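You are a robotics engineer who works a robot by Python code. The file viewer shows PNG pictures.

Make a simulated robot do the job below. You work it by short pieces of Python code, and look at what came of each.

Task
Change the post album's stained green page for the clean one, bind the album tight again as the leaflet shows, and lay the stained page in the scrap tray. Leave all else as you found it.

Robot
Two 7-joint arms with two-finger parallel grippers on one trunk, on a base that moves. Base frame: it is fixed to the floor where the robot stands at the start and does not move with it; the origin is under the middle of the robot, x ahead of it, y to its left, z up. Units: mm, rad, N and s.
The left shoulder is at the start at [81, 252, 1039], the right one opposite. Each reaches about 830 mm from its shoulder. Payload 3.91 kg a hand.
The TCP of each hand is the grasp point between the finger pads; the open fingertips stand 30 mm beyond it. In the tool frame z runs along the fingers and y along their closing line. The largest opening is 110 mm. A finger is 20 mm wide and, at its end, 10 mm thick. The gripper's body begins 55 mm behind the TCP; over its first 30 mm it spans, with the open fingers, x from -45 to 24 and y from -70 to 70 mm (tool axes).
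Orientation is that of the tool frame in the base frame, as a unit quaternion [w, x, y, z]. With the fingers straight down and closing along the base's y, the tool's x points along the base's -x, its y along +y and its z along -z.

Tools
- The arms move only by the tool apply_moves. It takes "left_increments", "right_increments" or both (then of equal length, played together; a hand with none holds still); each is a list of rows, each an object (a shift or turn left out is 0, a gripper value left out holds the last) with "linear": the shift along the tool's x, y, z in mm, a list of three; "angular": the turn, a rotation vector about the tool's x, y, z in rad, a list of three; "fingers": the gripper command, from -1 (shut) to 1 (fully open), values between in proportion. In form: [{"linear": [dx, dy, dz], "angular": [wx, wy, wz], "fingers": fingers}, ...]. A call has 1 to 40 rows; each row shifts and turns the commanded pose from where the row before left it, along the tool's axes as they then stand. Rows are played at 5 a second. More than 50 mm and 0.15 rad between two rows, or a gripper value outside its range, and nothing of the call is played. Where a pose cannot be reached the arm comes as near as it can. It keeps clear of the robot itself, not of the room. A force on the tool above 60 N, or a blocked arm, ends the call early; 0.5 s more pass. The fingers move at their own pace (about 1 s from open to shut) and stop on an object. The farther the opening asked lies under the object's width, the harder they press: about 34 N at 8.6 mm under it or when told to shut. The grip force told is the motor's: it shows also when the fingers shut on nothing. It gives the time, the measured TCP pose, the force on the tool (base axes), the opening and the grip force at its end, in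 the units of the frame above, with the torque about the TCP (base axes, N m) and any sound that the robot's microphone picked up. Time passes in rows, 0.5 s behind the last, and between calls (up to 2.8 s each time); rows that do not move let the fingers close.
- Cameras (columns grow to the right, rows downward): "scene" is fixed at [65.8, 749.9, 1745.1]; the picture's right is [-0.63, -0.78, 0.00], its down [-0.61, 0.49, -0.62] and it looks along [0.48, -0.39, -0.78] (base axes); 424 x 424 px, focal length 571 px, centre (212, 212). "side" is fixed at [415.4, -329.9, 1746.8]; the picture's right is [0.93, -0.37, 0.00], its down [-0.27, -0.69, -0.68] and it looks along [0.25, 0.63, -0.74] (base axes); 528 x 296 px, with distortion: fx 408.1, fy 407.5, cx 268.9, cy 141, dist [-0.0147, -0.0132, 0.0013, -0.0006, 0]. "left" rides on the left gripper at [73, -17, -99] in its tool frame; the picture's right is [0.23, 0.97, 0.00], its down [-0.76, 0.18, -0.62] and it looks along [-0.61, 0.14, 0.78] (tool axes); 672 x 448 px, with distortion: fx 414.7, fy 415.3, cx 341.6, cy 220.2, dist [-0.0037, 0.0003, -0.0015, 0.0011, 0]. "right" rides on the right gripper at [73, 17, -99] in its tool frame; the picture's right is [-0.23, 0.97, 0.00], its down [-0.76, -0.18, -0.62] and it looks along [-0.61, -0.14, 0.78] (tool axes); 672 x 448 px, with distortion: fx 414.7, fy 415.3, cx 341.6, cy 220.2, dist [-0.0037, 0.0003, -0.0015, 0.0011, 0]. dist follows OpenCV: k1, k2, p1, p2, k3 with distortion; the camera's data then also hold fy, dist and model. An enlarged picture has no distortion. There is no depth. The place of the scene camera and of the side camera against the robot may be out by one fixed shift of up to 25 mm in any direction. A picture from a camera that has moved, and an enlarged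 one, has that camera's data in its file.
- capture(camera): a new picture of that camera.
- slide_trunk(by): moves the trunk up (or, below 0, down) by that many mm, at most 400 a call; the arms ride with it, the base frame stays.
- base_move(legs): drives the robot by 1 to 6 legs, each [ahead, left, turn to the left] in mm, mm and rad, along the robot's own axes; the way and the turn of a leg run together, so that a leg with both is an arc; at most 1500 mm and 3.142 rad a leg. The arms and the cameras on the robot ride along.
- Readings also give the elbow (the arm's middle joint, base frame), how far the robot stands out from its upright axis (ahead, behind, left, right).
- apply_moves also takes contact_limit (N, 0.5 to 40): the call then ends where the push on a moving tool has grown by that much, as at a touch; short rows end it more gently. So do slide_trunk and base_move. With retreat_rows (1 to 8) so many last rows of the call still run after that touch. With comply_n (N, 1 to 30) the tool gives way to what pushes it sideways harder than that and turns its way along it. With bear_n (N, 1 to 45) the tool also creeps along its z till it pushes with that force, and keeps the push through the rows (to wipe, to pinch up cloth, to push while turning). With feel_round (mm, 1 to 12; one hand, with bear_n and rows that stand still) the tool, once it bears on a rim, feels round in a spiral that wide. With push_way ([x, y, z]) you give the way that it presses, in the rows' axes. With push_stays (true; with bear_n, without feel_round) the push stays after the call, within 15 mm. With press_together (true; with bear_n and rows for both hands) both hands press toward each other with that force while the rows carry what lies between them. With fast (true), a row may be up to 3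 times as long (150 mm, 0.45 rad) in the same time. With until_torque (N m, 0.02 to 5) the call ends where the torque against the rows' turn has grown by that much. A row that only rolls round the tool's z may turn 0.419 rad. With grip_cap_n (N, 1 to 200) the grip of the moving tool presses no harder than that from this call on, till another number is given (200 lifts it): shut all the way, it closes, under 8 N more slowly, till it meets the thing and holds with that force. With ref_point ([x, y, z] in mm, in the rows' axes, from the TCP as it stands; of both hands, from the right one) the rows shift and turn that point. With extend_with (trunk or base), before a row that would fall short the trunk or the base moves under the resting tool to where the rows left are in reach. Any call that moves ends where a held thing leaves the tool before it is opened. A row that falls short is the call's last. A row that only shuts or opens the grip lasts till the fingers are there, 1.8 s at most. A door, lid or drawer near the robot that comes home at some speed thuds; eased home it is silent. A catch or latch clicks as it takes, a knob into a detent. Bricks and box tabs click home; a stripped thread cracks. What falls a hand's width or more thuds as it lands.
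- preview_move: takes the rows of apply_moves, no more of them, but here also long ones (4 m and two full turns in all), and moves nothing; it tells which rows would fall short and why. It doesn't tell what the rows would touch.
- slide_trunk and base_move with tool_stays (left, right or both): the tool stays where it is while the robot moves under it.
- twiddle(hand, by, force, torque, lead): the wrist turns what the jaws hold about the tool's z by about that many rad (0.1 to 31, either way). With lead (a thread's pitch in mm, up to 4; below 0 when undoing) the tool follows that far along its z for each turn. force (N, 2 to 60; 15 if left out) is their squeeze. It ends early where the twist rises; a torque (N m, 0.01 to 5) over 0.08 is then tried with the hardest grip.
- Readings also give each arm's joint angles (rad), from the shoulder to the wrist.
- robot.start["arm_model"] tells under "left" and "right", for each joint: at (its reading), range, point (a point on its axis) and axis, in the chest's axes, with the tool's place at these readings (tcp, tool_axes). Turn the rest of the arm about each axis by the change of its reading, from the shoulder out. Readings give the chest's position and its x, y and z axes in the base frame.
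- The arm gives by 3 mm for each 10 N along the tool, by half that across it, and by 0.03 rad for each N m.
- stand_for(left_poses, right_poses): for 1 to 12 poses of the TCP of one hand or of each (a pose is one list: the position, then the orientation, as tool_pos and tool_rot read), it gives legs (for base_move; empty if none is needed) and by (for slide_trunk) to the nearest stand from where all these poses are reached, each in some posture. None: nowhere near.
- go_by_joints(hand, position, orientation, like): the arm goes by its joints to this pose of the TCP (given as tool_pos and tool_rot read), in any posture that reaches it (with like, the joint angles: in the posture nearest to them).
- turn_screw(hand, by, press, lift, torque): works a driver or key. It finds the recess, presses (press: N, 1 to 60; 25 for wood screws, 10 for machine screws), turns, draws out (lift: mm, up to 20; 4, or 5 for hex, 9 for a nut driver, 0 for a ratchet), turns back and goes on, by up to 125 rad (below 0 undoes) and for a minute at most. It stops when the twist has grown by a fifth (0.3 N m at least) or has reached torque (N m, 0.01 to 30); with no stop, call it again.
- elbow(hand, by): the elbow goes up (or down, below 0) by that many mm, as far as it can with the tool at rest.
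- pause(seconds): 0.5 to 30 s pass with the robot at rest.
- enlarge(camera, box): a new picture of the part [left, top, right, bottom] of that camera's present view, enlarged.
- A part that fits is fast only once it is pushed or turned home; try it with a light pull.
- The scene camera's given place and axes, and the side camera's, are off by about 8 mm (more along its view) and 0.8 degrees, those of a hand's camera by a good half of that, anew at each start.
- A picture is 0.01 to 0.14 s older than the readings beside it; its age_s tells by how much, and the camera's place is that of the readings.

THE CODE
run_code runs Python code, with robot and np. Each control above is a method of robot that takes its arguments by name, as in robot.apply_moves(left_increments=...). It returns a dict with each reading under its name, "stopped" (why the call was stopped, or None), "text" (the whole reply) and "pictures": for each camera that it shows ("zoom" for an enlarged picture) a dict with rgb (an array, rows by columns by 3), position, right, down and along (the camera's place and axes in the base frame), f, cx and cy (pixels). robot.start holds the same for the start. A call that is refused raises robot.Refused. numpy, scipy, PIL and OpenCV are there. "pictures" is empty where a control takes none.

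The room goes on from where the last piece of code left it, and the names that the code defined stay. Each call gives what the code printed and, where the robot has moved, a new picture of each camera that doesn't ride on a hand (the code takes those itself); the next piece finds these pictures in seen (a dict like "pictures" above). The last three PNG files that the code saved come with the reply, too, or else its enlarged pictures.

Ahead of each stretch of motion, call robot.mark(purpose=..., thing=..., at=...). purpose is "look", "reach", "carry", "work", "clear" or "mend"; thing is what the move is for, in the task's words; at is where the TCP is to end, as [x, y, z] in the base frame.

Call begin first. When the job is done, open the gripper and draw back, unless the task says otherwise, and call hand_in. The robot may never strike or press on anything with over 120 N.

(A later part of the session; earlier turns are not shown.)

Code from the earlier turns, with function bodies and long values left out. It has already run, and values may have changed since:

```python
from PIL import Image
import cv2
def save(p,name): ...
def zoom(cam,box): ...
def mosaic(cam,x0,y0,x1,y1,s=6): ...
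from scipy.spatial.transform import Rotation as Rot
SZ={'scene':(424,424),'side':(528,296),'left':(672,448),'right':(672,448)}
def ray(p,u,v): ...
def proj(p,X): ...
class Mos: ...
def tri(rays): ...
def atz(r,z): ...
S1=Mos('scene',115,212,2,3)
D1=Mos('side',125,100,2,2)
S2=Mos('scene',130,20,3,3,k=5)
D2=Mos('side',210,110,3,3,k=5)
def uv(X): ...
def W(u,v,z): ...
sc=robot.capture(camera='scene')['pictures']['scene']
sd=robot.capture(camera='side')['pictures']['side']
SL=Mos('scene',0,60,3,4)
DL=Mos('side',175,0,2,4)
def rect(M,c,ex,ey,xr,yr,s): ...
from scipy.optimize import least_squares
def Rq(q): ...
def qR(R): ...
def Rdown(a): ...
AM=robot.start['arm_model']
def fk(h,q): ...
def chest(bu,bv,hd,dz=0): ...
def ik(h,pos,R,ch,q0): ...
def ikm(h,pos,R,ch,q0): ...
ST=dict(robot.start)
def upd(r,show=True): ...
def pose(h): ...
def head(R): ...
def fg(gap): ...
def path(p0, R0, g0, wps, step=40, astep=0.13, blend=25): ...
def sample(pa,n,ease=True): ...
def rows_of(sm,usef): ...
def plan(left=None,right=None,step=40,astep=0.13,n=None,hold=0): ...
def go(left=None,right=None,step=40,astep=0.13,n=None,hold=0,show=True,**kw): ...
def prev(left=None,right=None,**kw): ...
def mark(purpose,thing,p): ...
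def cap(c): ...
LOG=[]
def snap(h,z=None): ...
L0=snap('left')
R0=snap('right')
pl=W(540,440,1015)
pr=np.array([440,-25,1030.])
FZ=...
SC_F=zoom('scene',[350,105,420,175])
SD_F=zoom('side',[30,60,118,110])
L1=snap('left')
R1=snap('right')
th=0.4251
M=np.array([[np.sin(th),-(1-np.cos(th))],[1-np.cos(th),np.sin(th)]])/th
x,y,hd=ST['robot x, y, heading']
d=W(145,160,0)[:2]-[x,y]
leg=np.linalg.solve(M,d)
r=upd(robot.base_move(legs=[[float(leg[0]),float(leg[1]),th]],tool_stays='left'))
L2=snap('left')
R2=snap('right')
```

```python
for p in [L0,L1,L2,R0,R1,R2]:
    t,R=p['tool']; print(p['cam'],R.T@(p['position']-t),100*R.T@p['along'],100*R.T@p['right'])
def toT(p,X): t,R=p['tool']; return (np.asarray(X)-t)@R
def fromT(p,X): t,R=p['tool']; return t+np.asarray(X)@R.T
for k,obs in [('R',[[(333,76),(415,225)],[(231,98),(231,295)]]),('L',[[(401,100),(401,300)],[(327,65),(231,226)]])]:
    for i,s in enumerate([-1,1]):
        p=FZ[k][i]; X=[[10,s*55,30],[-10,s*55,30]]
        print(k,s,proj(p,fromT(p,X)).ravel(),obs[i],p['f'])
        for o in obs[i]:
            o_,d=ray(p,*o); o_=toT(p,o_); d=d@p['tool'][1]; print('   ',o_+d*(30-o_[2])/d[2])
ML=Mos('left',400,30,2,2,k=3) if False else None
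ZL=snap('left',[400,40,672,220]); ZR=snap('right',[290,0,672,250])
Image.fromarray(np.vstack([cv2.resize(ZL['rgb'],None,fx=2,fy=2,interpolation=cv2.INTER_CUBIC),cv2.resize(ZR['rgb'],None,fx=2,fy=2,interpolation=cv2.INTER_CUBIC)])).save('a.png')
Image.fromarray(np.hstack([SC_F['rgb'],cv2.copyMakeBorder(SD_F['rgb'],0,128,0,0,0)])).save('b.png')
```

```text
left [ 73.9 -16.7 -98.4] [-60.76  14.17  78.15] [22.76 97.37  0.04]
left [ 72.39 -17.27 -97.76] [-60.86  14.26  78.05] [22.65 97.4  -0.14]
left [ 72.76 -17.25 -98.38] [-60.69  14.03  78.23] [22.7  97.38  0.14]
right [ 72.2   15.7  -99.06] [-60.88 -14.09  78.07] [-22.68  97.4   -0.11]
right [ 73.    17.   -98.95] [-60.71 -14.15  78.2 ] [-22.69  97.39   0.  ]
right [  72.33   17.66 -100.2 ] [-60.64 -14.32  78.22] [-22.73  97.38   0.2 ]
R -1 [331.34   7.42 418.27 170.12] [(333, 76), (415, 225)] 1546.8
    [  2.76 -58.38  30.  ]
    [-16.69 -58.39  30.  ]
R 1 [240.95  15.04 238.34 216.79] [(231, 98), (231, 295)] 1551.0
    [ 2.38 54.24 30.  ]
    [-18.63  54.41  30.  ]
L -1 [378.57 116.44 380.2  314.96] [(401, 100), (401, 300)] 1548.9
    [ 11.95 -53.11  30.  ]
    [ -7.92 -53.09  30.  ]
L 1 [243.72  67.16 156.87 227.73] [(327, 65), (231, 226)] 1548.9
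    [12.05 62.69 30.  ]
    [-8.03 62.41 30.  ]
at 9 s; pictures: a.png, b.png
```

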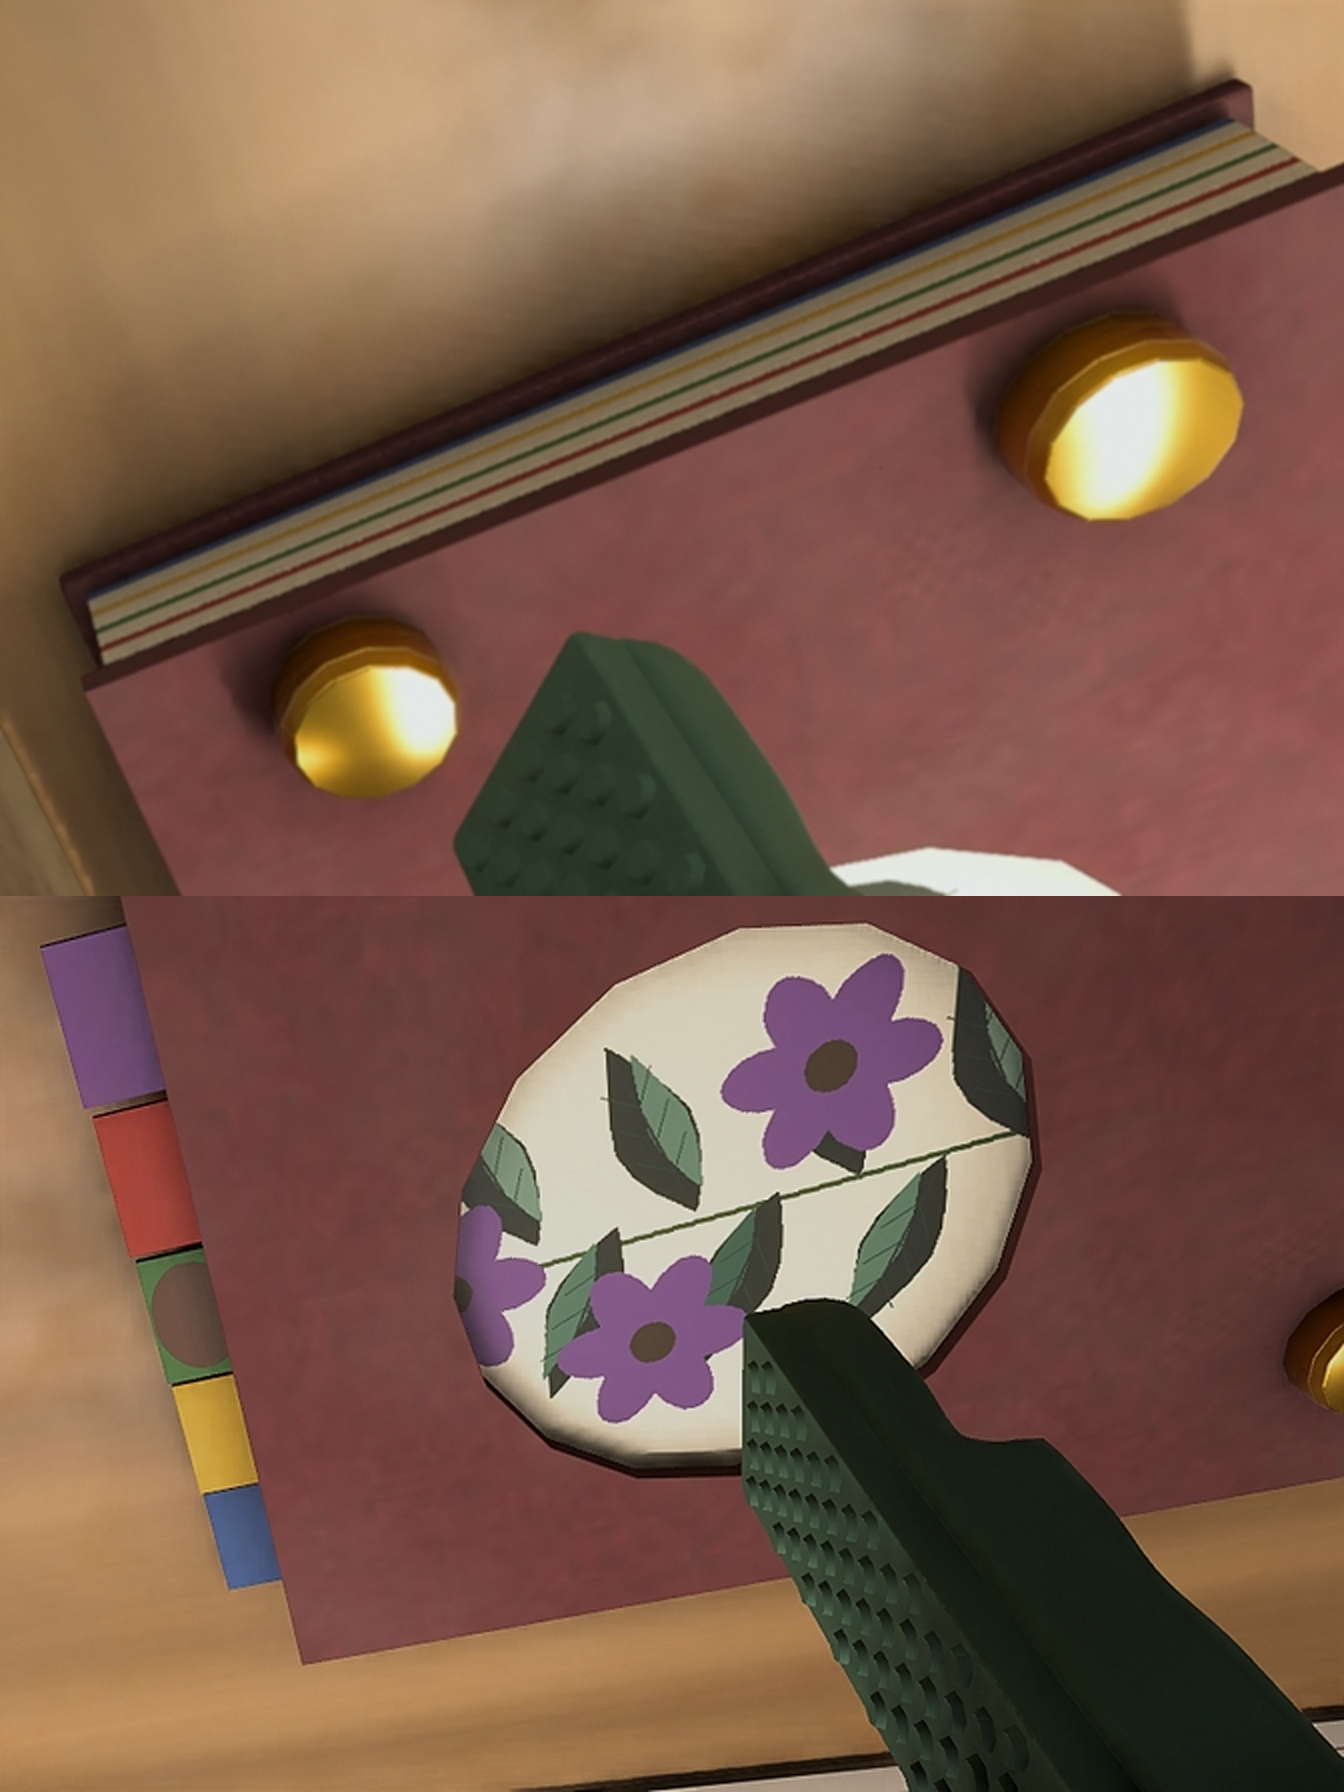

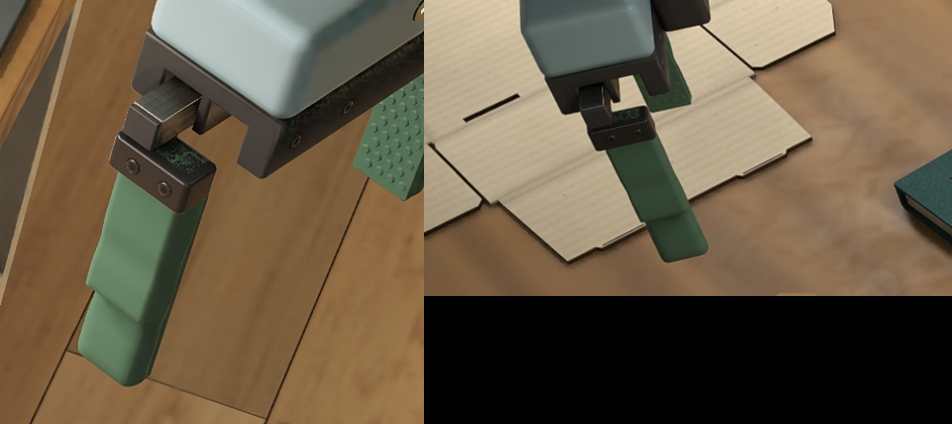

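```python
def mount(h):
    s=-1 if h=='left' else 1
    al=np.array([-.6075,-s*.1415,.7816]); al/=np.linalg.norm(al); rt=np.array([-s*.1415,.6075,0]); rt/=np.linalg.norm(rt)
    return np.array([73,17*s,-99.]),np.stack([rt,np.cross(al,rt),al],1)
def camR(p):
    R=np.stack([p['right'],p['down'],p['along']],1); u,_,vt=np.linalg.svd(R); return u@vt
def ctool(p):
    t,M=mount(p['cam']); R=camR(p)@M.T; return np.array(p['position'])-R@t,R
for M_,c in[(S1,'scene'),(S2,'scene'),(SL,'scene'),(D1,'side'),(D2,'side'),(DL,'side')]:
    for r_ in M_.t:
        for p in r_: p['cam']=c
SC_F['cam']='scene'; SD_F['cam']='side'
CAL={c:np.zeros(6) for c in SZ}
def cor(p,cal=None):
    x=(cal or CAL)[p['cam']]; R=camR(p); q=dict(p); q['position']=np.array(p['position'])+R@x[:3]; R=R@Rot.from_rotvec(x[3:]).as_matrix()
    q['right'],q['down'],q['along']=R.T; return q
OBS=[]; FOBS=[]
def ob(p,name,u,v,k=1,sig=1.):
    u=(u+.5)/k-.5; v=(v+.5)/k-.5
    if hasattr(p,'t'):
        i,j=int(u//p.W),int(v//p.H); u-=i*p.W; v-=j*p.H; p=p.t[j][i]
    OBS.append((p,name,u,v,sig))
for n,a,b in [('sF',(149,727),(257,96)),('sN',(444,866),(102,191)),('cSF',(22,741),(292,64)),('cSN',(527,990),(32,226)),('cFF',(403,160),(580,287)),('f1',(444,438),(380,272)),('f2',(531,584),(263,290))]:
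    ob(S1,n,*a,sig=2 if n[0]=='s' else 1); ob(D1,n,*b,sig=2 if n[0]=='s' else 1)
for n,a,b in [('holeL',(342,700),(412,324)),('holeR',(439,566),(545,421)),('stubL',(338,756),(357,310)),('stubR',(495,535),(574,469)),('bodyL',(269,726),(397,272)),('bodyR',(430,507),(614,429)),('foreR',(84,386),(813,238)),('winR1',(369,523),(604,383)),('winR2',(95,427),(761,234)),('winL1',(252,678),(450,273)),('flw',(231,530),(621,296)),('leaf',(267,858),(299,268))]:
    ob(S2,n,*a); ob(D2,n,*b)
for i,(a,b) in enumerate([((671,107),(792,442)),((470,1104),(297,538)),((647,913),(403,614)),((307,429),(537,276))]):
    ob(SL,'lf%d'%i,*a,sig=1.5); ob(DL,'lf%d'%i,*b,sig=1.5)
ob(ZL,'cSN',85,690,2); ob(ZL,'sN',375,731,2,2); ob(ZL,'sF',1143,440,2,2)
ob(ZL,'bSF',1251,89,2,1.5); ob(S1,'bSF',35,789,1,1.5); ob(ZL,'bSN',60,578,2,1.5); ob(S1,'bSN',530,1029,1,1.5)
ob(ZR,'f2',831,169,2); ob(ZR,'f1',653,446,2); ob(ZR,'cFF',302,768,2)
ob(ZR,'tP',40,50,2,2);ob(ZR,'tR1',93,220,2,1.5); ob(S1,'tR1',774,290,1,1.5); ob(ZR,'tR2',133,360,2,1.5); ob(S1,'tR2',696,258,1,1.5); OBS.pop(-5)
ob(ZR,'tB',229,693,2,1.5); ob(D1,'tB',596,344,1,1.5)
ob(R2,'holeL',184,300); ob(R2,'leaf',260,272,sig=1.5)
for k,obs in [('R',[[(333,76),(415,225)],[(231,98),(231,295)]]),('L',[[(401,100),(401,300)],[(327,65),(231,226)]])]:
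    for i,s in enumerate([-1,1]):
        for x,o in zip([1,-1],obs[i]): FOBS.append((FZ[k][i],x,s,55,o[0],o[1],2.5))
PT={}
def BA(verbose=True):
    names=sorted({o[1] for o in OBS}); cams=list(SZ)
    X0=[]
    for n in names:
        X0.append(PT[n] if n in PT else tri([ray(cor(o[0]),o[2],o[3]) for o in OBS if o[1]==n])[0])
    def f(x,det=False):
        cal={c:x[6*i:6*i+6] for i,c in enumerate(cams)}; sh=x[24:27]; fw,fy,fz=x[27:30]; X=dict(zip(names,x[30:].reshape(-1,3))); r=[]; cc={}
        for p,n,u,v,s in OBS:
            if id(p) not in cc: cc[id(p)]=cor(p,cal)
            r+=list((proj(cc[id(p)],X[n])[0]-[u,v])/s)
        for p,sx,sy,hg,u,v,s in FOBS:
            t,R=ctool(p); r+=list((proj(cor(p,cal),t+R@[sx*fw,sy*(hg+fy),fz])[0]-[u,v])/s)
        if det: return np.array(r).reshape(-1,2)
        for c in('left','right'): r+=list(cal[c][:3]/3)+list(cal[c][3:]/.006)
        for c,p in(('scene',SC_F),('side',SD_F)): r+=list((cal[c][:3]-camR(p).T@sh)/[4,4,8])+list(cal[c][3:]/.01)
        r+=list(sh/15)+[(fw-9.7)/.5,(fy-.3)/.7,(fz-29.7)/.7]
        return np.array(r)
    x0=np.r_[np.concatenate([CAL[c] for c in cams]),0,0,0,9.7,.3,29.7,np.ravel(X0)]
    s=least_squares(f,x0,x_scale='jac',loss='soft_l1',f_scale=2)
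    for i,c in enumerate(cams): CAL[c]=s.x[6*i:6*i+6]
    PT.update(zip(names,s.x[30:].reshape(-1,3)))
    if verbose:
        for c in cams: print(c,CAL[c][:3],np.rad2deg(CAL[c][3:]))
        print('shift',s.x[24:27],'finger',s.x[27:30])
        r=f(s.x,True); print('rms',np.sqrt((r**2).mean()),[(OBS[i][0]['cam'],OBS[i][1],r[i].round(1)) if i<len(OBS) else ('F',i-len(OBS),r[i].round(1)) for i in np.where(np.abs(r).max(1)>2)[0]])
    return s
s=BA()
for n in PT: print(n,uv(PT[n]))
```

```text
scene [-5.73  6.26  9.76] [-0.23 -0.27 -0.38]
side [ 9.25 10.81 19.13] [-0.05  0.09  0.13]
left [-4.34 -0.88  4.49] [-0.1  -0.02 -0.06]
right [ 0.31 -4.13 -3.56] [ 0.25 -0.24 -0.46]
shift [  8.11   0.32 -16.86] finger [ 9.82  1.07 29.5 ]
rms 0.5469393915759505 [('side', 'cFF', array([ 0.8, -2. ])), ('F', np.int64(3), array([-0.4, -2.3]))]
bSF [697.4 358.7 856.1]
bSN [545.59 353.85 848.07]
bodyL [792.65 -29.73 870.25]
bodyR [ 793.35 -177.58  869.62]
cFF [701.26 140.38 880.22]
cSF [699.28 356.71 880.27]
cSN [545.29 355.64 879.7 ]
f1 [644.76 218.03 874.42]
f2 [600.23 248.44 874.22]
flw [ 865.23 -126.28  867.97]
foreR [ 971.16 -177.54  868.85]
holeL [773.65 -58.22 867.75]
holeR [ 774.11 -148.36  867.38]
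leaf [767.12  19.99 852.58]
lf0 [ 900.72   19.65 1089.83]
lf1 [830.74 265.67 937.35]
lf2 [824.75 185.37 938.59]
lf3 [ 911.57  179.21 1090.97]
sF [667.74 340.98 890.06]
sN [577.69 340.18 890.61]
stubL [760.73 -30.43 867.12]
stubR [ 761.42 -177.28  867.09]
tB [695.38 125.93 855.48]
tR1 [582.76 124.7  869.35]
tR2 [608.6  125.52 870.15]
winL1 [812.31 -50.62 869.92]
winR1 [ 812.44 -156.11  869.77]
winR2 [ 952.31 -155.55  869.4 ]
at 9 s; pictures: none, as the robot has not moved
```

```python
def fz(cam,box):
    p=zoom(cam,box); p['cam']=cam; return p
A=fz('scene',[195,195,265,265]); B=fz('side',[100,70,188,120]); C=fz('side',[150,115,238,165])
TL=ctool(L2); TR=ctool(R2)
def draw(p,Xs,k=2):
    im=cv2.resize(p['rgb'],None,fx=k,fy=k,interpolation=cv2.INTER_CUBIC).copy()
    if len(Xs):
      for q in proj(cor(p),np.array(Xs)): cv2.circle(im,(int((q[0]+.5)*k*16-8),int((q[1]+.5)*k*16-8)),40,(255,0,0),1,cv2.LINE_AA,4)
    return im
def corners(T,hg=56.): return [T[0]+T[1]@[x*9.8,y*hg,29.5] for x in(1,-1) for y in(1,-1)]
Image.fromarray(np.hstack([draw(SC_F,corners(ctool(R0))),draw(A,corners(TR))])).save('a.png')
Image.fromarray(np.vstack([draw(B,corners(TL)),draw(C,corners(TR)),draw(SD_F,corners(ctool(L0)))])).save('b.png')
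```

```text
at 9 s; pictures: a.png, b.png
```

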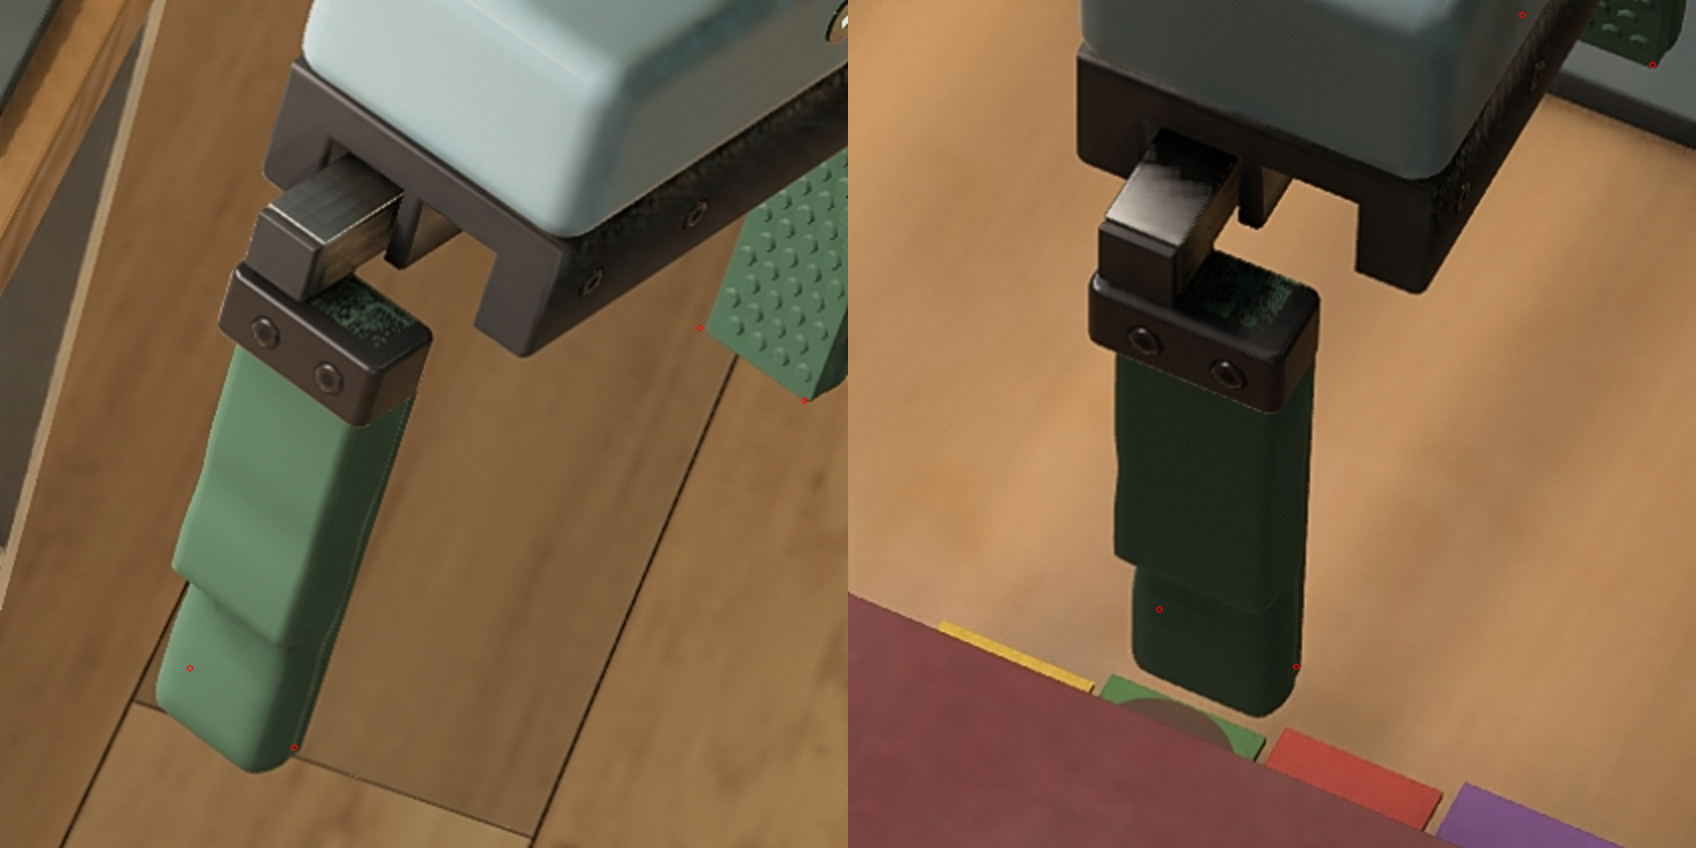

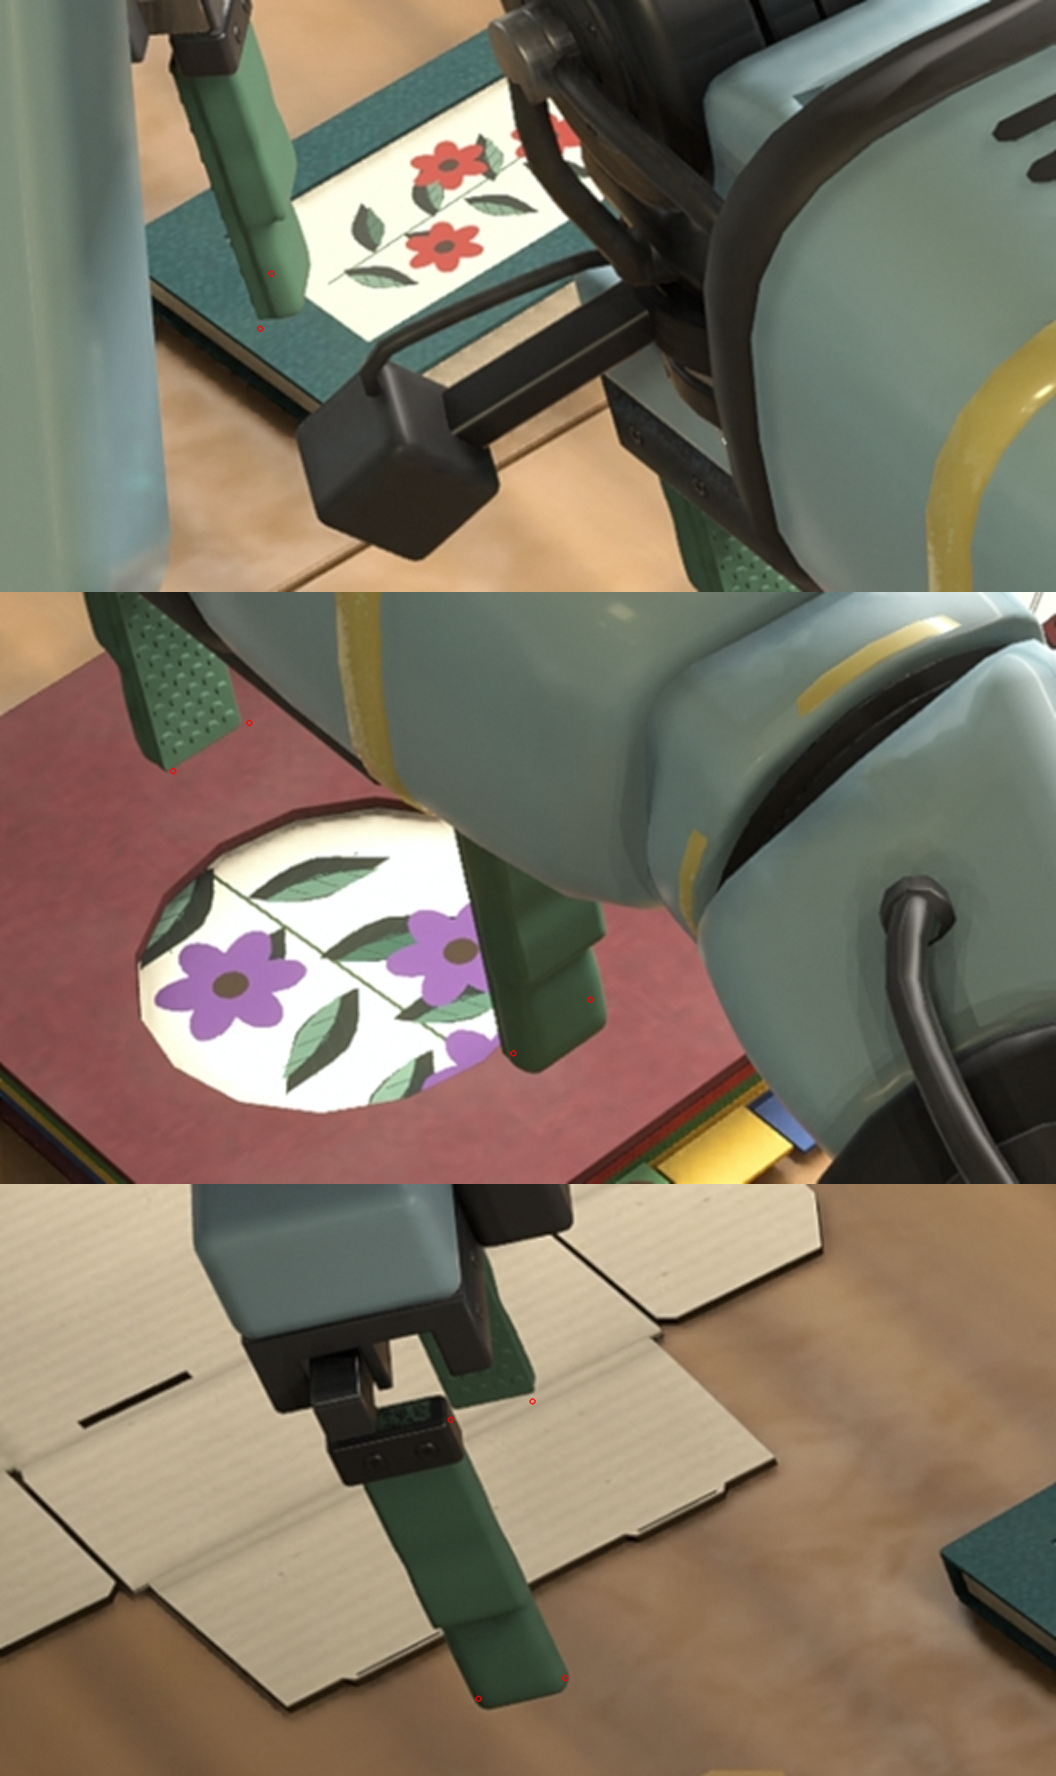

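```python
_ct=ctool
def ctool(p): return p['T'] if 'T' in p else _ct(p)
SC_F['T']=_ct(R0); A['T']=TR; C['T']=TR; B['T']=TL; SD_F['T']=_ct(L0)
def fob(p,u,v,k=2,sig=1.,hg=55):
    u=(u+.5)/k-.5; v=(v+.5)/k-.5; t,R=ctool(p)
    best=min([(np.linalg.norm(proj(cor(p),t+R@[x*9.8,y*(hg+1),29.5])[0]-[u,v]),x,y) for x in(1,-1) for y in(1,-1)])
    FOBS.append((p,best[1],best[2],hg,u,v,sig)); print(best)
fob(SC_F,807,401);fob(SC_F,709,329);fob(A,806,68);fob(C,169,179);fob(C,240,131);fob(SD_F,534,207);fob(B,259,317,sig=1.5)
s=BA()
for n in PT: print(n,uv(PT[n]))
print(np.linalg.norm(PT['holeL']-PT['holeR']),np.linalg.norm(PT['sN']-PT['sF']))
```

```text
(np.float64(1.4806327625089444), 1, -1)
(np.float64(4.7836779262846925), -1, -1)
(np.float64(2.0287914578252964), 1, -1)
(np.float64(1.8933122584993447), 1, 1)
(np.float64(4.4715002249231555), -1, 1)
(np.float64(5.091135981308484), -1, 1)
(np.float64(5.65913262266149), -1, 1)
scene [-0.83  8.9   9.46] [-0.06 -0.58 -0.38]
side [11.82  9.27 19.37] [-0.09  0.01 -0.17]
left [-4.73 -0.62  5.29] [ 0.04  0.13 -0.04]
right [ 0.46 -4.86 -2.83] [ 0.01 -0.28 -0.54]
shift [  6.74  -0.95 -16.62] finger [ 9.71  0.78 29.45]
rms 0.6485179248955819 [('F', np.int64(2), array([0.7, 2.3])), ('F', np.int64(3), array([-0.3, -2.1])), ('F', np.int64(12), array([ 2.2, -0.7]))]
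bSF [697.79 358.7  855.78]
bSN [545.95 353.33 846.82]
bodyL [794.52 -29.87 870.55]
bodyR [ 795.77 -177.76  870.22]
cFF [702.43 140.06 879.77]
cSF [699.75 356.57 879.42]
cSN [545.52 355.04 878.35]
f1 [645.62 217.65 873.7 ]
f2 [600.96 247.98 873.35]
flw [ 867.46 -126.19  868.8 ]
foreR [ 973.53 -177.06  870.29]
holeL [775.59 -58.49 868.03]
holeR [ 776.43 -148.6   867.83]
leaf [768.88  19.74 852.6 ]
lf0 [ 901.47   20.03 1090.84]
lf1 [831.42 265.9  937.37]
lf2 [825.65 185.49 938.7 ]
lf3 [ 911.89  179.67 1091.65]
sF [668.15 340.69 889.3 ]
sN [577.97 339.65 889.44]
stubL [762.61 -30.67 867.28]
stubR [ 763.85 -177.58  867.53]
tB [696.65 125.56 854.97]
tR1 [583.7  124.33 868.94]
tR2 [609.59 125.14 869.69]
winL1 [814.26 -50.7  870.35]
winR1 [ 814.77 -156.22  870.42]
winR2 [ 954.62 -155.14  870.7 ]
90.11732733245941 90.18478435593322
at 9 s; pictures: none, as the robot has not moved
```

```python
pl=W(578,339.7,930); pr=W(618,163,916)
mark('reach','near album screw',pl)
go(left=[(pl+[0,0,30],None,60),(pl,Rdown(-130),40)],right=[(pr+[0,0,30],Rdown(0),30),(pr,Rdown(0),8)],step=30,hold=2)
L3=snap('left'); R3=snap('right')
for p in (L3,R3): t,R=ctool(p); print(uv(t),head(R),np.rad2deg(uv(R[:,2])))
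def zat(h,X,half=40):
    p=cap(h); p['cam']=h; q=proj(cor(p),X)[0]; W_,H_=SZ[h]; hw=half*W_/H_
    q[0]=np.clip(q[0],hw,W_-hw); q[1]=np.clip(q[1],half,H_-half)
    box=[float(q[0]-hw),float(q[1]-half),float(q[0]+hw),float(q[1]+half)]
    if h in('left','right'): return snap(h,box)
    return fz(h,box)
ZL3=zat('left',PT['sN'],56)
Image.fromarray(np.vstack([np.hstack([draw(L3,list(PT.values()),1),draw(R3,list(PT.values()),1)]),draw(ZL3,[PT['sN']],2)])).save('a.png')
```

```text
t 10.7 stopped: None
  left [577.57 339.72 930.3 ] a=-130.15 tilt [0. 0.] F [ 0.95 -0.32  0.4 ] T [0.01, -0.01, -0.01] gap 39.8 grip 0.1
  right [618.21 161.94 915.8 ] a=0.07 tilt [-0.07 -0.34] F [ 1.05 -0.58  0.7 ] T [-0.01, -0.01, 0.0] gap 8.5 grip 0.1
   ["left joints allow a turn about the tool's z of: [5.236, -0.873]", "right joints allow a turn about the tool's z of: [5.061, -1.222]"]
[575.76 338.77 928.44] -130.13695205673937 [ -0.11   0.03 -57.3 ]
[617.8  161.94 916.11] 0.09672105965093317 [ -0.07  -0.32 -57.29]
at 11 s; pictures: scene, side, a.png
```

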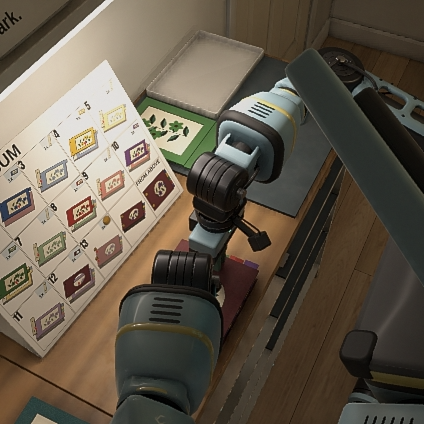

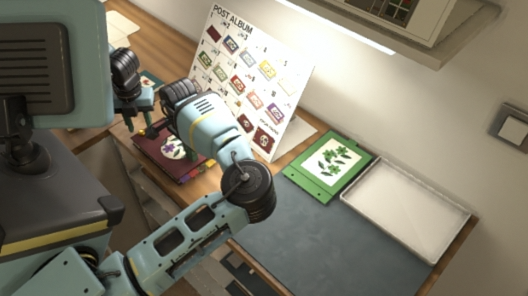

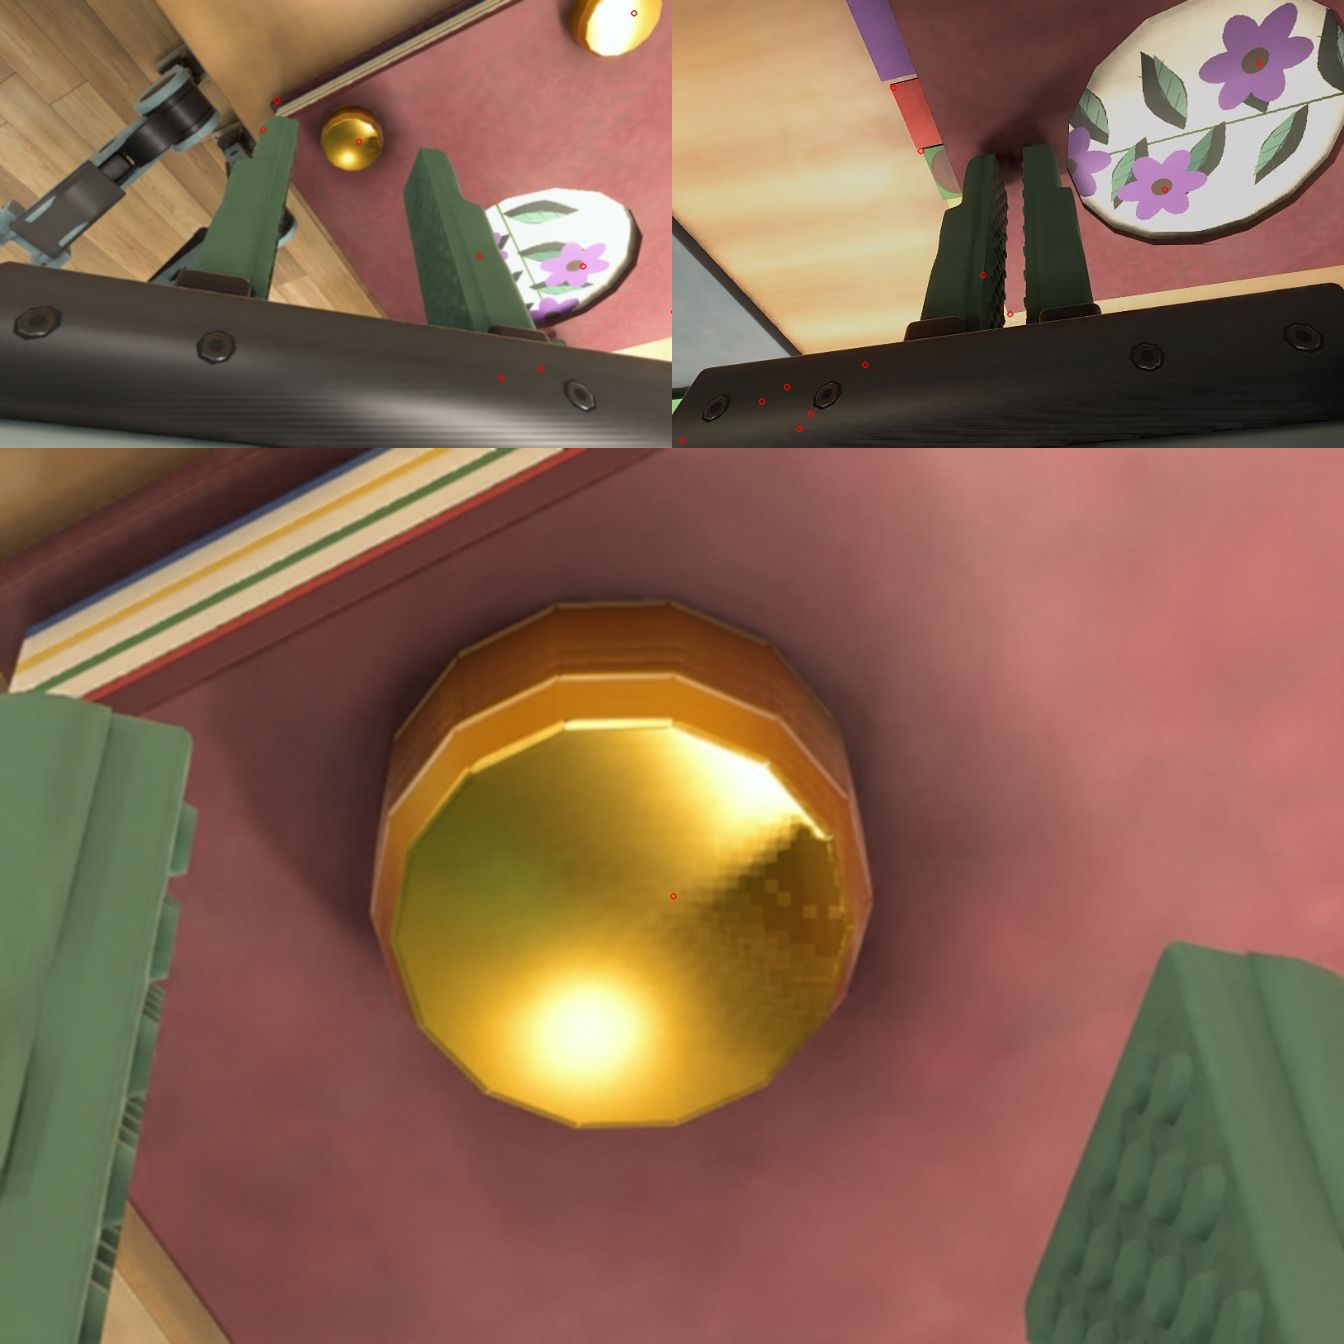

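```python
print(L3['position'],ZL3['position'])
STOP={}
def sid(p):
    k=(p['cam'],tuple(np.round(p['tool'][0],2)))
    if k not in STOP:
        t,R=p['tool']; t2,R2_=_ct(p)
        STOP[k]={'t':0.7*t+0.3*t2,'R':R@Rot.from_rotvec(0.5*Rot.from_matrix(R.T@R2_).as_rotvec()).as_matrix(),'x':np.zeros(6)}
    return k
def tpose(p,sx=None):
    k=sid(p); s=STOP[k]; x=s['x'] if sx is None or k not in sx else sx[k]
    return s['t']+x[:3],s['R']@Rot.from_rotvec(x[3:]).as_matrix()
def cor(p,cal=None,sx=None):
    x=(cal or CAL)[p['cam']]; q=dict(p)
    if p['cam'] in('left','right'):
        t,Rt=tpose(p,sx); m,M=mount(p['cam']); pos=t+Rt@m; R=Rt@M
    else: R=camR(p); pos=np.array(p['position'])
    q['position']=pos+R@x[:3]; R=R@Rot.from_rotvec(x[3:]).as_matrix()
    q['right'],q['down'],q['along']=R.T; return q
SC_F['src']=R0; A['src']=R2; C['src']=R2; B['src']=L2; SD_F['src']=L0
ZC=[]  # (pointname, z, sigma)
def BA(verbose=True):
    names=sorted({o[1] for o in OBS}); cams=list(SZ)
    stops=list({sid(o[0]) for o in OBS if 'tool' in o[0]}|{sid(o[0].get('src',o[0])) for o in FOBS}); ns=len(stops)
    X0=[PT[n] if n in PT else tri([ray(cor(o[0]),o[2],o[3]) for o in OBS if o[1]==n])[0] for n in names]
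    grp={}
    for i,o in enumerate(OBS): grp.setdefault(id(o[0]),[]).append(i)
    def f(x,det=False):
        cal={c:x[6*i:6*i+6] for i,c in enumerate(cams)}; sh=x[24:27]; fw,fy,fz=x[27:30]
        sx=dict(zip(stops,x[30:30+6*ns].reshape(-1,6))); X=dict(zip(names,x[30+6*ns:].reshape(-1,3))); r=np.zeros((len(OBS),2))
        for ii in grp.values():
            q=proj(cor(OBS[ii[0]][0],cal,sx),np.array([X[OBS[i][1]] for i in ii]))
            r[ii]=(q-np.array([OBS[i][2:4] for i in ii]))/np.array([OBS[i][4] for i in ii])[:,None]
        r=list(r.ravel())
        for p,ax,ay,hg,u,v,s in FOBS:
            t,R=tpose(p.get('src',p),sx); r+=list((proj(cor(p,cal,sx),t+R@[ax*fw,ay*(hg+fy),fz])[0]-[u,v])/s)
        if det: return np.array(r).reshape(-1,2)
        for c in('left','right'): r+=list(cal[c][:3]/3)+list(cal[c][3:]/.006)
        for c,p in(('scene',SC_F),('side',SD_F)): r+=list((cal[c][:3]-camR(p).T@sh)/[4,4,8])+list(cal[c][3:]/.01)
        r+=list(sh/15)+[(fw-9.7)/.5,(fy-.3)/.7,(fz-29.7)/.7]
        for k in stops: r+=list(sx[k][:3]/.5)+list(sx[k][3:]/.0015)
        for n,z,s in ZC: r.append((X[n][2]-z)/s)
        return np.array(r)
    x0=np.r_[np.concatenate([CAL[c] for c in cams]),6,0,-16,9.7,.7,29.5,np.concatenate([STOP[k]['x'] for k in stops]),np.ravel(X0)]
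    s=least_squares(f,x0,x_scale='jac',loss='soft_l1',f_scale=2,max_nfev=12)
    for i,c in enumerate(cams): CAL[c]=s.x[6*i:6*i+6]
    for k,x in zip(stops,s.x[30:30+6*ns].reshape(-1,6)): STOP[k]['x']=x
    PT.update(zip(names,s.x[30+6*ns:].reshape(-1,3)))
    if verbose:
        for c in cams: print(c,CAL[c][:3],np.rad2deg(CAL[c][3:]))
        print('shift',s.x[24:27],'finger',s.x[27:30])
        r=f(s.x,True); print('rms',np.sqrt((r**2).mean()),[(OBS[i][0]['cam'],OBS[i][1],r[i].round(1)) if i<len(OBS) else ('F',int(i-len(OBS)),r[i].round(1)) for i in np.where(np.abs(r).max(1)>2)[0]])
    return s
def blob(p,u,v,tol=35,rad=60):
    im=cv2.GaussianBlur(p['rgb'],(0,0),.8).astype(float); u,v=int(round(u)),int(round(v)); c=im[v-1:v+2,u-1:u+2].mean((0,1))
    m=(np.linalg.norm(im-c,axis=2)<tol).astype(np.uint8); yy,xx=np.mgrid[:m.shape[0],:m.shape[1]]; m[(xx-u)**2+(yy-v)**2>rad**2]=0
    n,l=cv2.connectedComponents(m); mm=l==l[v,u]; return xx[mm].mean(),yy[mm].mean(),mm.sum()
def obflower(h,n,half=40):
    p=zat(h,PT[n],half); im=cv2.GaussianBlur(p['rgb'],(0,0),2).astype(float)
    q=proj(cor(p),PT[n])[0]
    m=((im[...,0]>im[...,1]+4)&(im[...,1]>im[...,2]+4)&(im[...,0]<190)&(im[...,1]>0.65*im[...,0])).astype(np.uint8)
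    k,l,st,ce=cv2.connectedComponentsWithStats(m); c=[(np.linalg.norm(ce[i]-q),i) for i in range(1,k) if st[i,4]>300]
    i=min(c)[1]; print(h,n,ce[i],q,st[i]); ob(p,n,*ce[i],sig=1.2); return p
ps=[obflower('left','f1'),obflower('right','f1'),obflower('right','f2')]
ob(ZL3,'sN',624,485,2,1.5)
FOBS.append((ZL3,1,-1,19.9,190/2,(731-448)/2,2.5)); FOBS.append((ZL3,1,1,19.9,1172/2,(943-448)/2,2.5)); FOBS.append((ZL3,-1,1,19.9,1026/2,(1310-448)/2,2.5))
ZR3=zat('right',PT['tR1']/2+PT['tR2']/2,60); ZL4=zat('left',PT['sF'],50)
s=BA()
Image.fromarray(np.vstack([np.hstack([draw(p,list(PT.values()),1) for p in ps[:2]]),np.hstack([draw(p,list(PT.values()),1) for p in (ZR3,ZL4)])])).save('a.png')
def inT(p,X): t,R=tpose(p); return (X-t)@R
print('screw in tool',inT(ZL3,PT['sN']),uv(PT['sN']),uv(PT['sF']))
```

```text
[ 389.1  620.6 1027.4] [ 389.1  620.6 1027.4]
Traceback (most recent call last):
  File "code17", line 8, in zat
    p=cap(h); p['cam']=h; q=proj(cor(p),X)[0]; W_,H_=SZ[h]; hw=half*W_/H_
                                 ~~~^^^
  File "code18", line 16, in cor
    t,Rt=tpose(p,sx); m,M=mount(p['cam']); pos=t+Rt@m; R=Rt@M
         ~~~~~^^^^^^
  File "code18", line 11, in tpose
    k=sid(p); s=STOP[k]; x=s['x'] if sx is None or k not in sx else sx[k]
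  File "code18", line 5, in sid
    k=(p['cam'],tuple(np.round(p['tool'][0],2)))
                               ~^^^^^^^^
KeyError: 'tool'
at 11 s; pictures: none, as the robot has not moved
```

```python
def zat(h,X,half=40):
    if h in('left','right'):
        p=cap(h); p['cam']=h; p['tool']=pose(h)
    else: p={'scene':sc,'side':sd}[h]; p['cam']=h
    q=proj(cor(p),X)[0]; W_,H_=SZ[h]; hw=half*W_/H_
    q[0]=np.clip(q[0],hw+.01,W_-hw-.01); q[1]=np.clip(q[1],half+.01,H_-half-.01)
    box=[float(q[0]-hw),float(q[1]-half),float(q[0]+hw),float(q[1]+half)]
    if h in('left','right'): return snap(h,box)
    return fz(h,box)
ps=[obflower('left','f1'),obflower('right','f1'),obflower('right','f2')]
ob(ZL3,'sN',624,485,2,1.5)
FOBS.append((ZL3,1,-1,19.9,190/2,(731-448)/2,2.5)); FOBS.append((ZL3,1,1,19.9,1172/2,(943-448)/2,2.5)); FOBS.append((ZL3,-1,1,19.9,1026/2,(1310-448)/2,2.5))
ZR3=zat('right',PT['tR1']/2+PT['tR2']/2,60); ZL4=zat('left',PT['sF'],50)
s=BA()
Image.fromarray(np.vstack([np.hstack([draw(p,list(PT.values()),1) for p in ps[:2]]),np.hstack([draw(p,list(PT.values()),1) for p in (ZR3,ZL4)])])).save('a.png')
def inT(p,X): t,R=tpose(p); return (X-t)@R
print('screw in tool',inT(ZL3,PT['sN']),uv(PT['sN']),uv(PT['sF']))
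```

```text
left f1 [311.76 222.67] [335.77 223.17] [ 267  193   90   60 4041]
right f1 [318.89 211.4 ] [335.85 223.51] [ 262  166  115   91 7799]
right f2 [314.8  214.42] [335.69 223.66] [  240   144   150   141 15242]
scene [-0.73  8.35 11.53] [-0.11 -0.53 -0.37]
side [11.51 11.05 19.36] [-0.07  0.02 -0.05]
left [-3.8  -1.02  4.65] [-0.18 -0.17 -0.1 ]
right [ 0.69 -4.82 -3.2 ] [-0.02 -0.36 -0.5 ]
shift [  6.97  -1.93 -17.71] finger [ 9.7   0.92 29.35]
rms 0.5834100751131738 [('F', 2, array([0.7, 2.1])), ('F', 3, array([-0.2, -2.5]))]
screw in tool [-0.8  -0.17 40.12] [577.3  338.86 889.88] [667.64 339.95 889.32]
at 11 s; pictures: a.png
```

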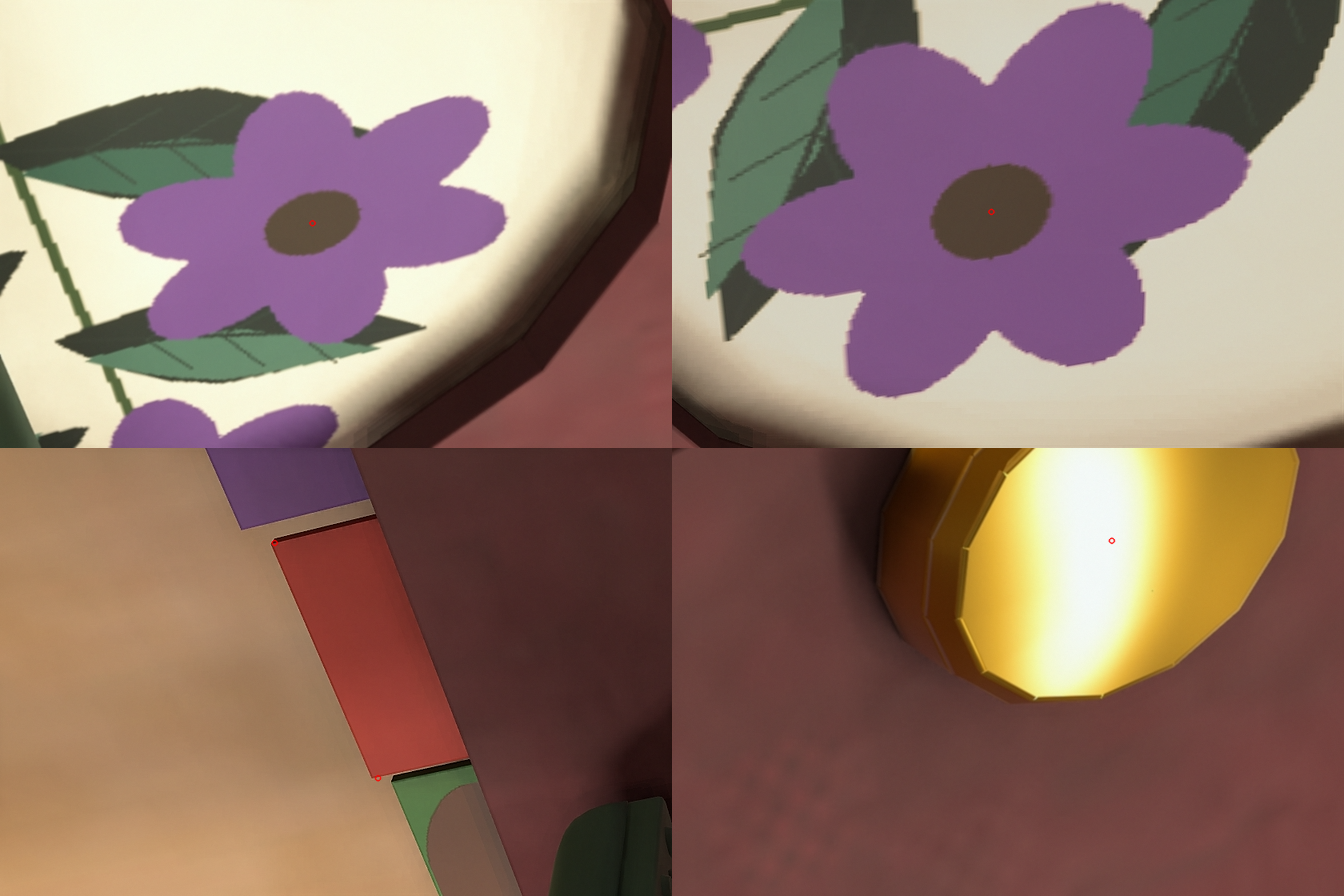

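```python
mark('work','hold the album down',W(618,162,909.5))
r=upd(robot.apply_moves(right_increments=[{'linear':[0,0,3]},{'linear':[0,0,2]}]+[{'linear':[0,0,0]}]*4,bear_n=10,push_stays=True))
mark('reach','near album screw',W(577.3,338.9,910.5))
r=upd(robot.apply_moves(left_increments=[{'linear':[-.5,-.1,8],'fingers':fg(34)},{'linear':[-.3,-.1,8],'fingers':fg(32)},{'linear':[0,0,3.2]}]))
ZL5=zat('left',PT['sN'],75); R4=snap('right')
Image.fromarray(np.hstack([draw(ZL5,[PT['sN']],1),draw(R4,list(PT.values()),1)])).save('a.png')
print(inT(ZL5,PT['sN']))
```

```text
t 12.1 stopped: None
  left [577.08 339.61 930.6 ] a=-130.15 tilt [-0.11 -0.03] F [-0.05  0.13 -0.2 ] T [0.02, 0.05, -0.02] gap 39.8 grip 0.0
  right [618.12 161.98 909.  ] a=0.07 tilt [0.14 0.09] F [-0.75 -1.42  8.5 ] T [0.03, 0.04, 0.03] gap 8.5 grip 0.2
   ["right joints allow a turn about the tool's z of: [5.061, -1.222]"]
t 13.1 stopped: None
  left [577.33 336.76 910.7 ] a=-130.15 tilt [-0.03  0.11] F [ 0.43 -0.74  0.1 ] T [0.0, -0.03, 0.0] gap 32.4 grip 0.1
  right [618.16 162.08 908.9 ] a=0.07 tilt [0.25 0.06] F [ 0.14 -0.17 10.2 ] T [0.06, 0.09, 0.02] gap 8.5 grip 0.1
   ["left joints allow a turn about the tool's z of: [5.236, -0.873]"]
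[ 1.41 -0.82 20.85]
at 13 s; pictures: scene, side, a.png
```

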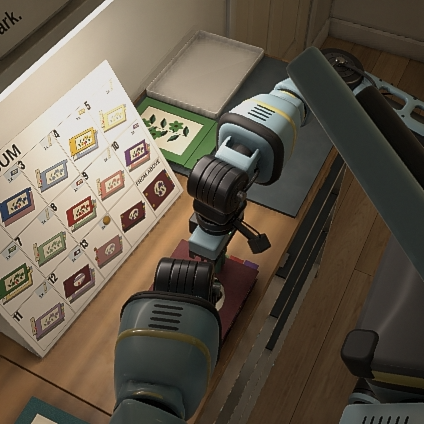

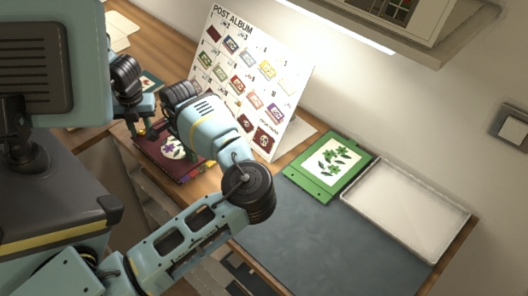

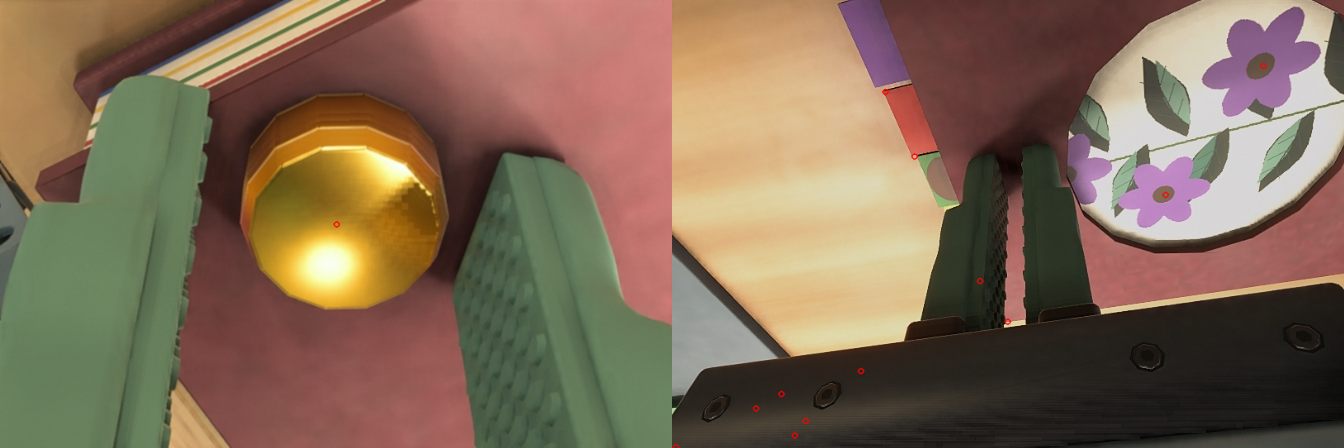

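```python
def rayT(p,u,v):
    q=cor(p); o,d=ray(q,u,v); t,R=tpose(p); return (o-t)@R,d@R
def atT(p,u,v,z): o,d=rayT(p,u,v); return o+d*(z-o[2])/d[2]
print(atT(ZL5,346,227,20.6))
mark('work','undo near album screw',W(577.3,338.9,915))
r=upd(robot.twiddle(hand='left',by=-31,force=15,torque=0.6,lead=-1.0))
L5=snap('left'); ZL6=snap('left',[230,70,450,220])
Image.fromarray(np.hstack([L5['rgb'],ZL6['rgb']])).save('a.png')
```

```text
[ 1.42  0.27 20.6 ]
Traceback (most recent call last):
  File "code21", line 7, in <module>
    r=upd(robot.twiddle(hand='left',by=-31,force=15,torque=0.6,lead=-1.0))
          ~~~~~~~~~~~~~^^^^^^^^^^^^^^^^^^^^^^^^^^^^^^^^^^^^^^^^^^^^^^^^^^
Refused: the controller broke the call off; the robot may have moved
at 70 s; pictures: scene, side
```

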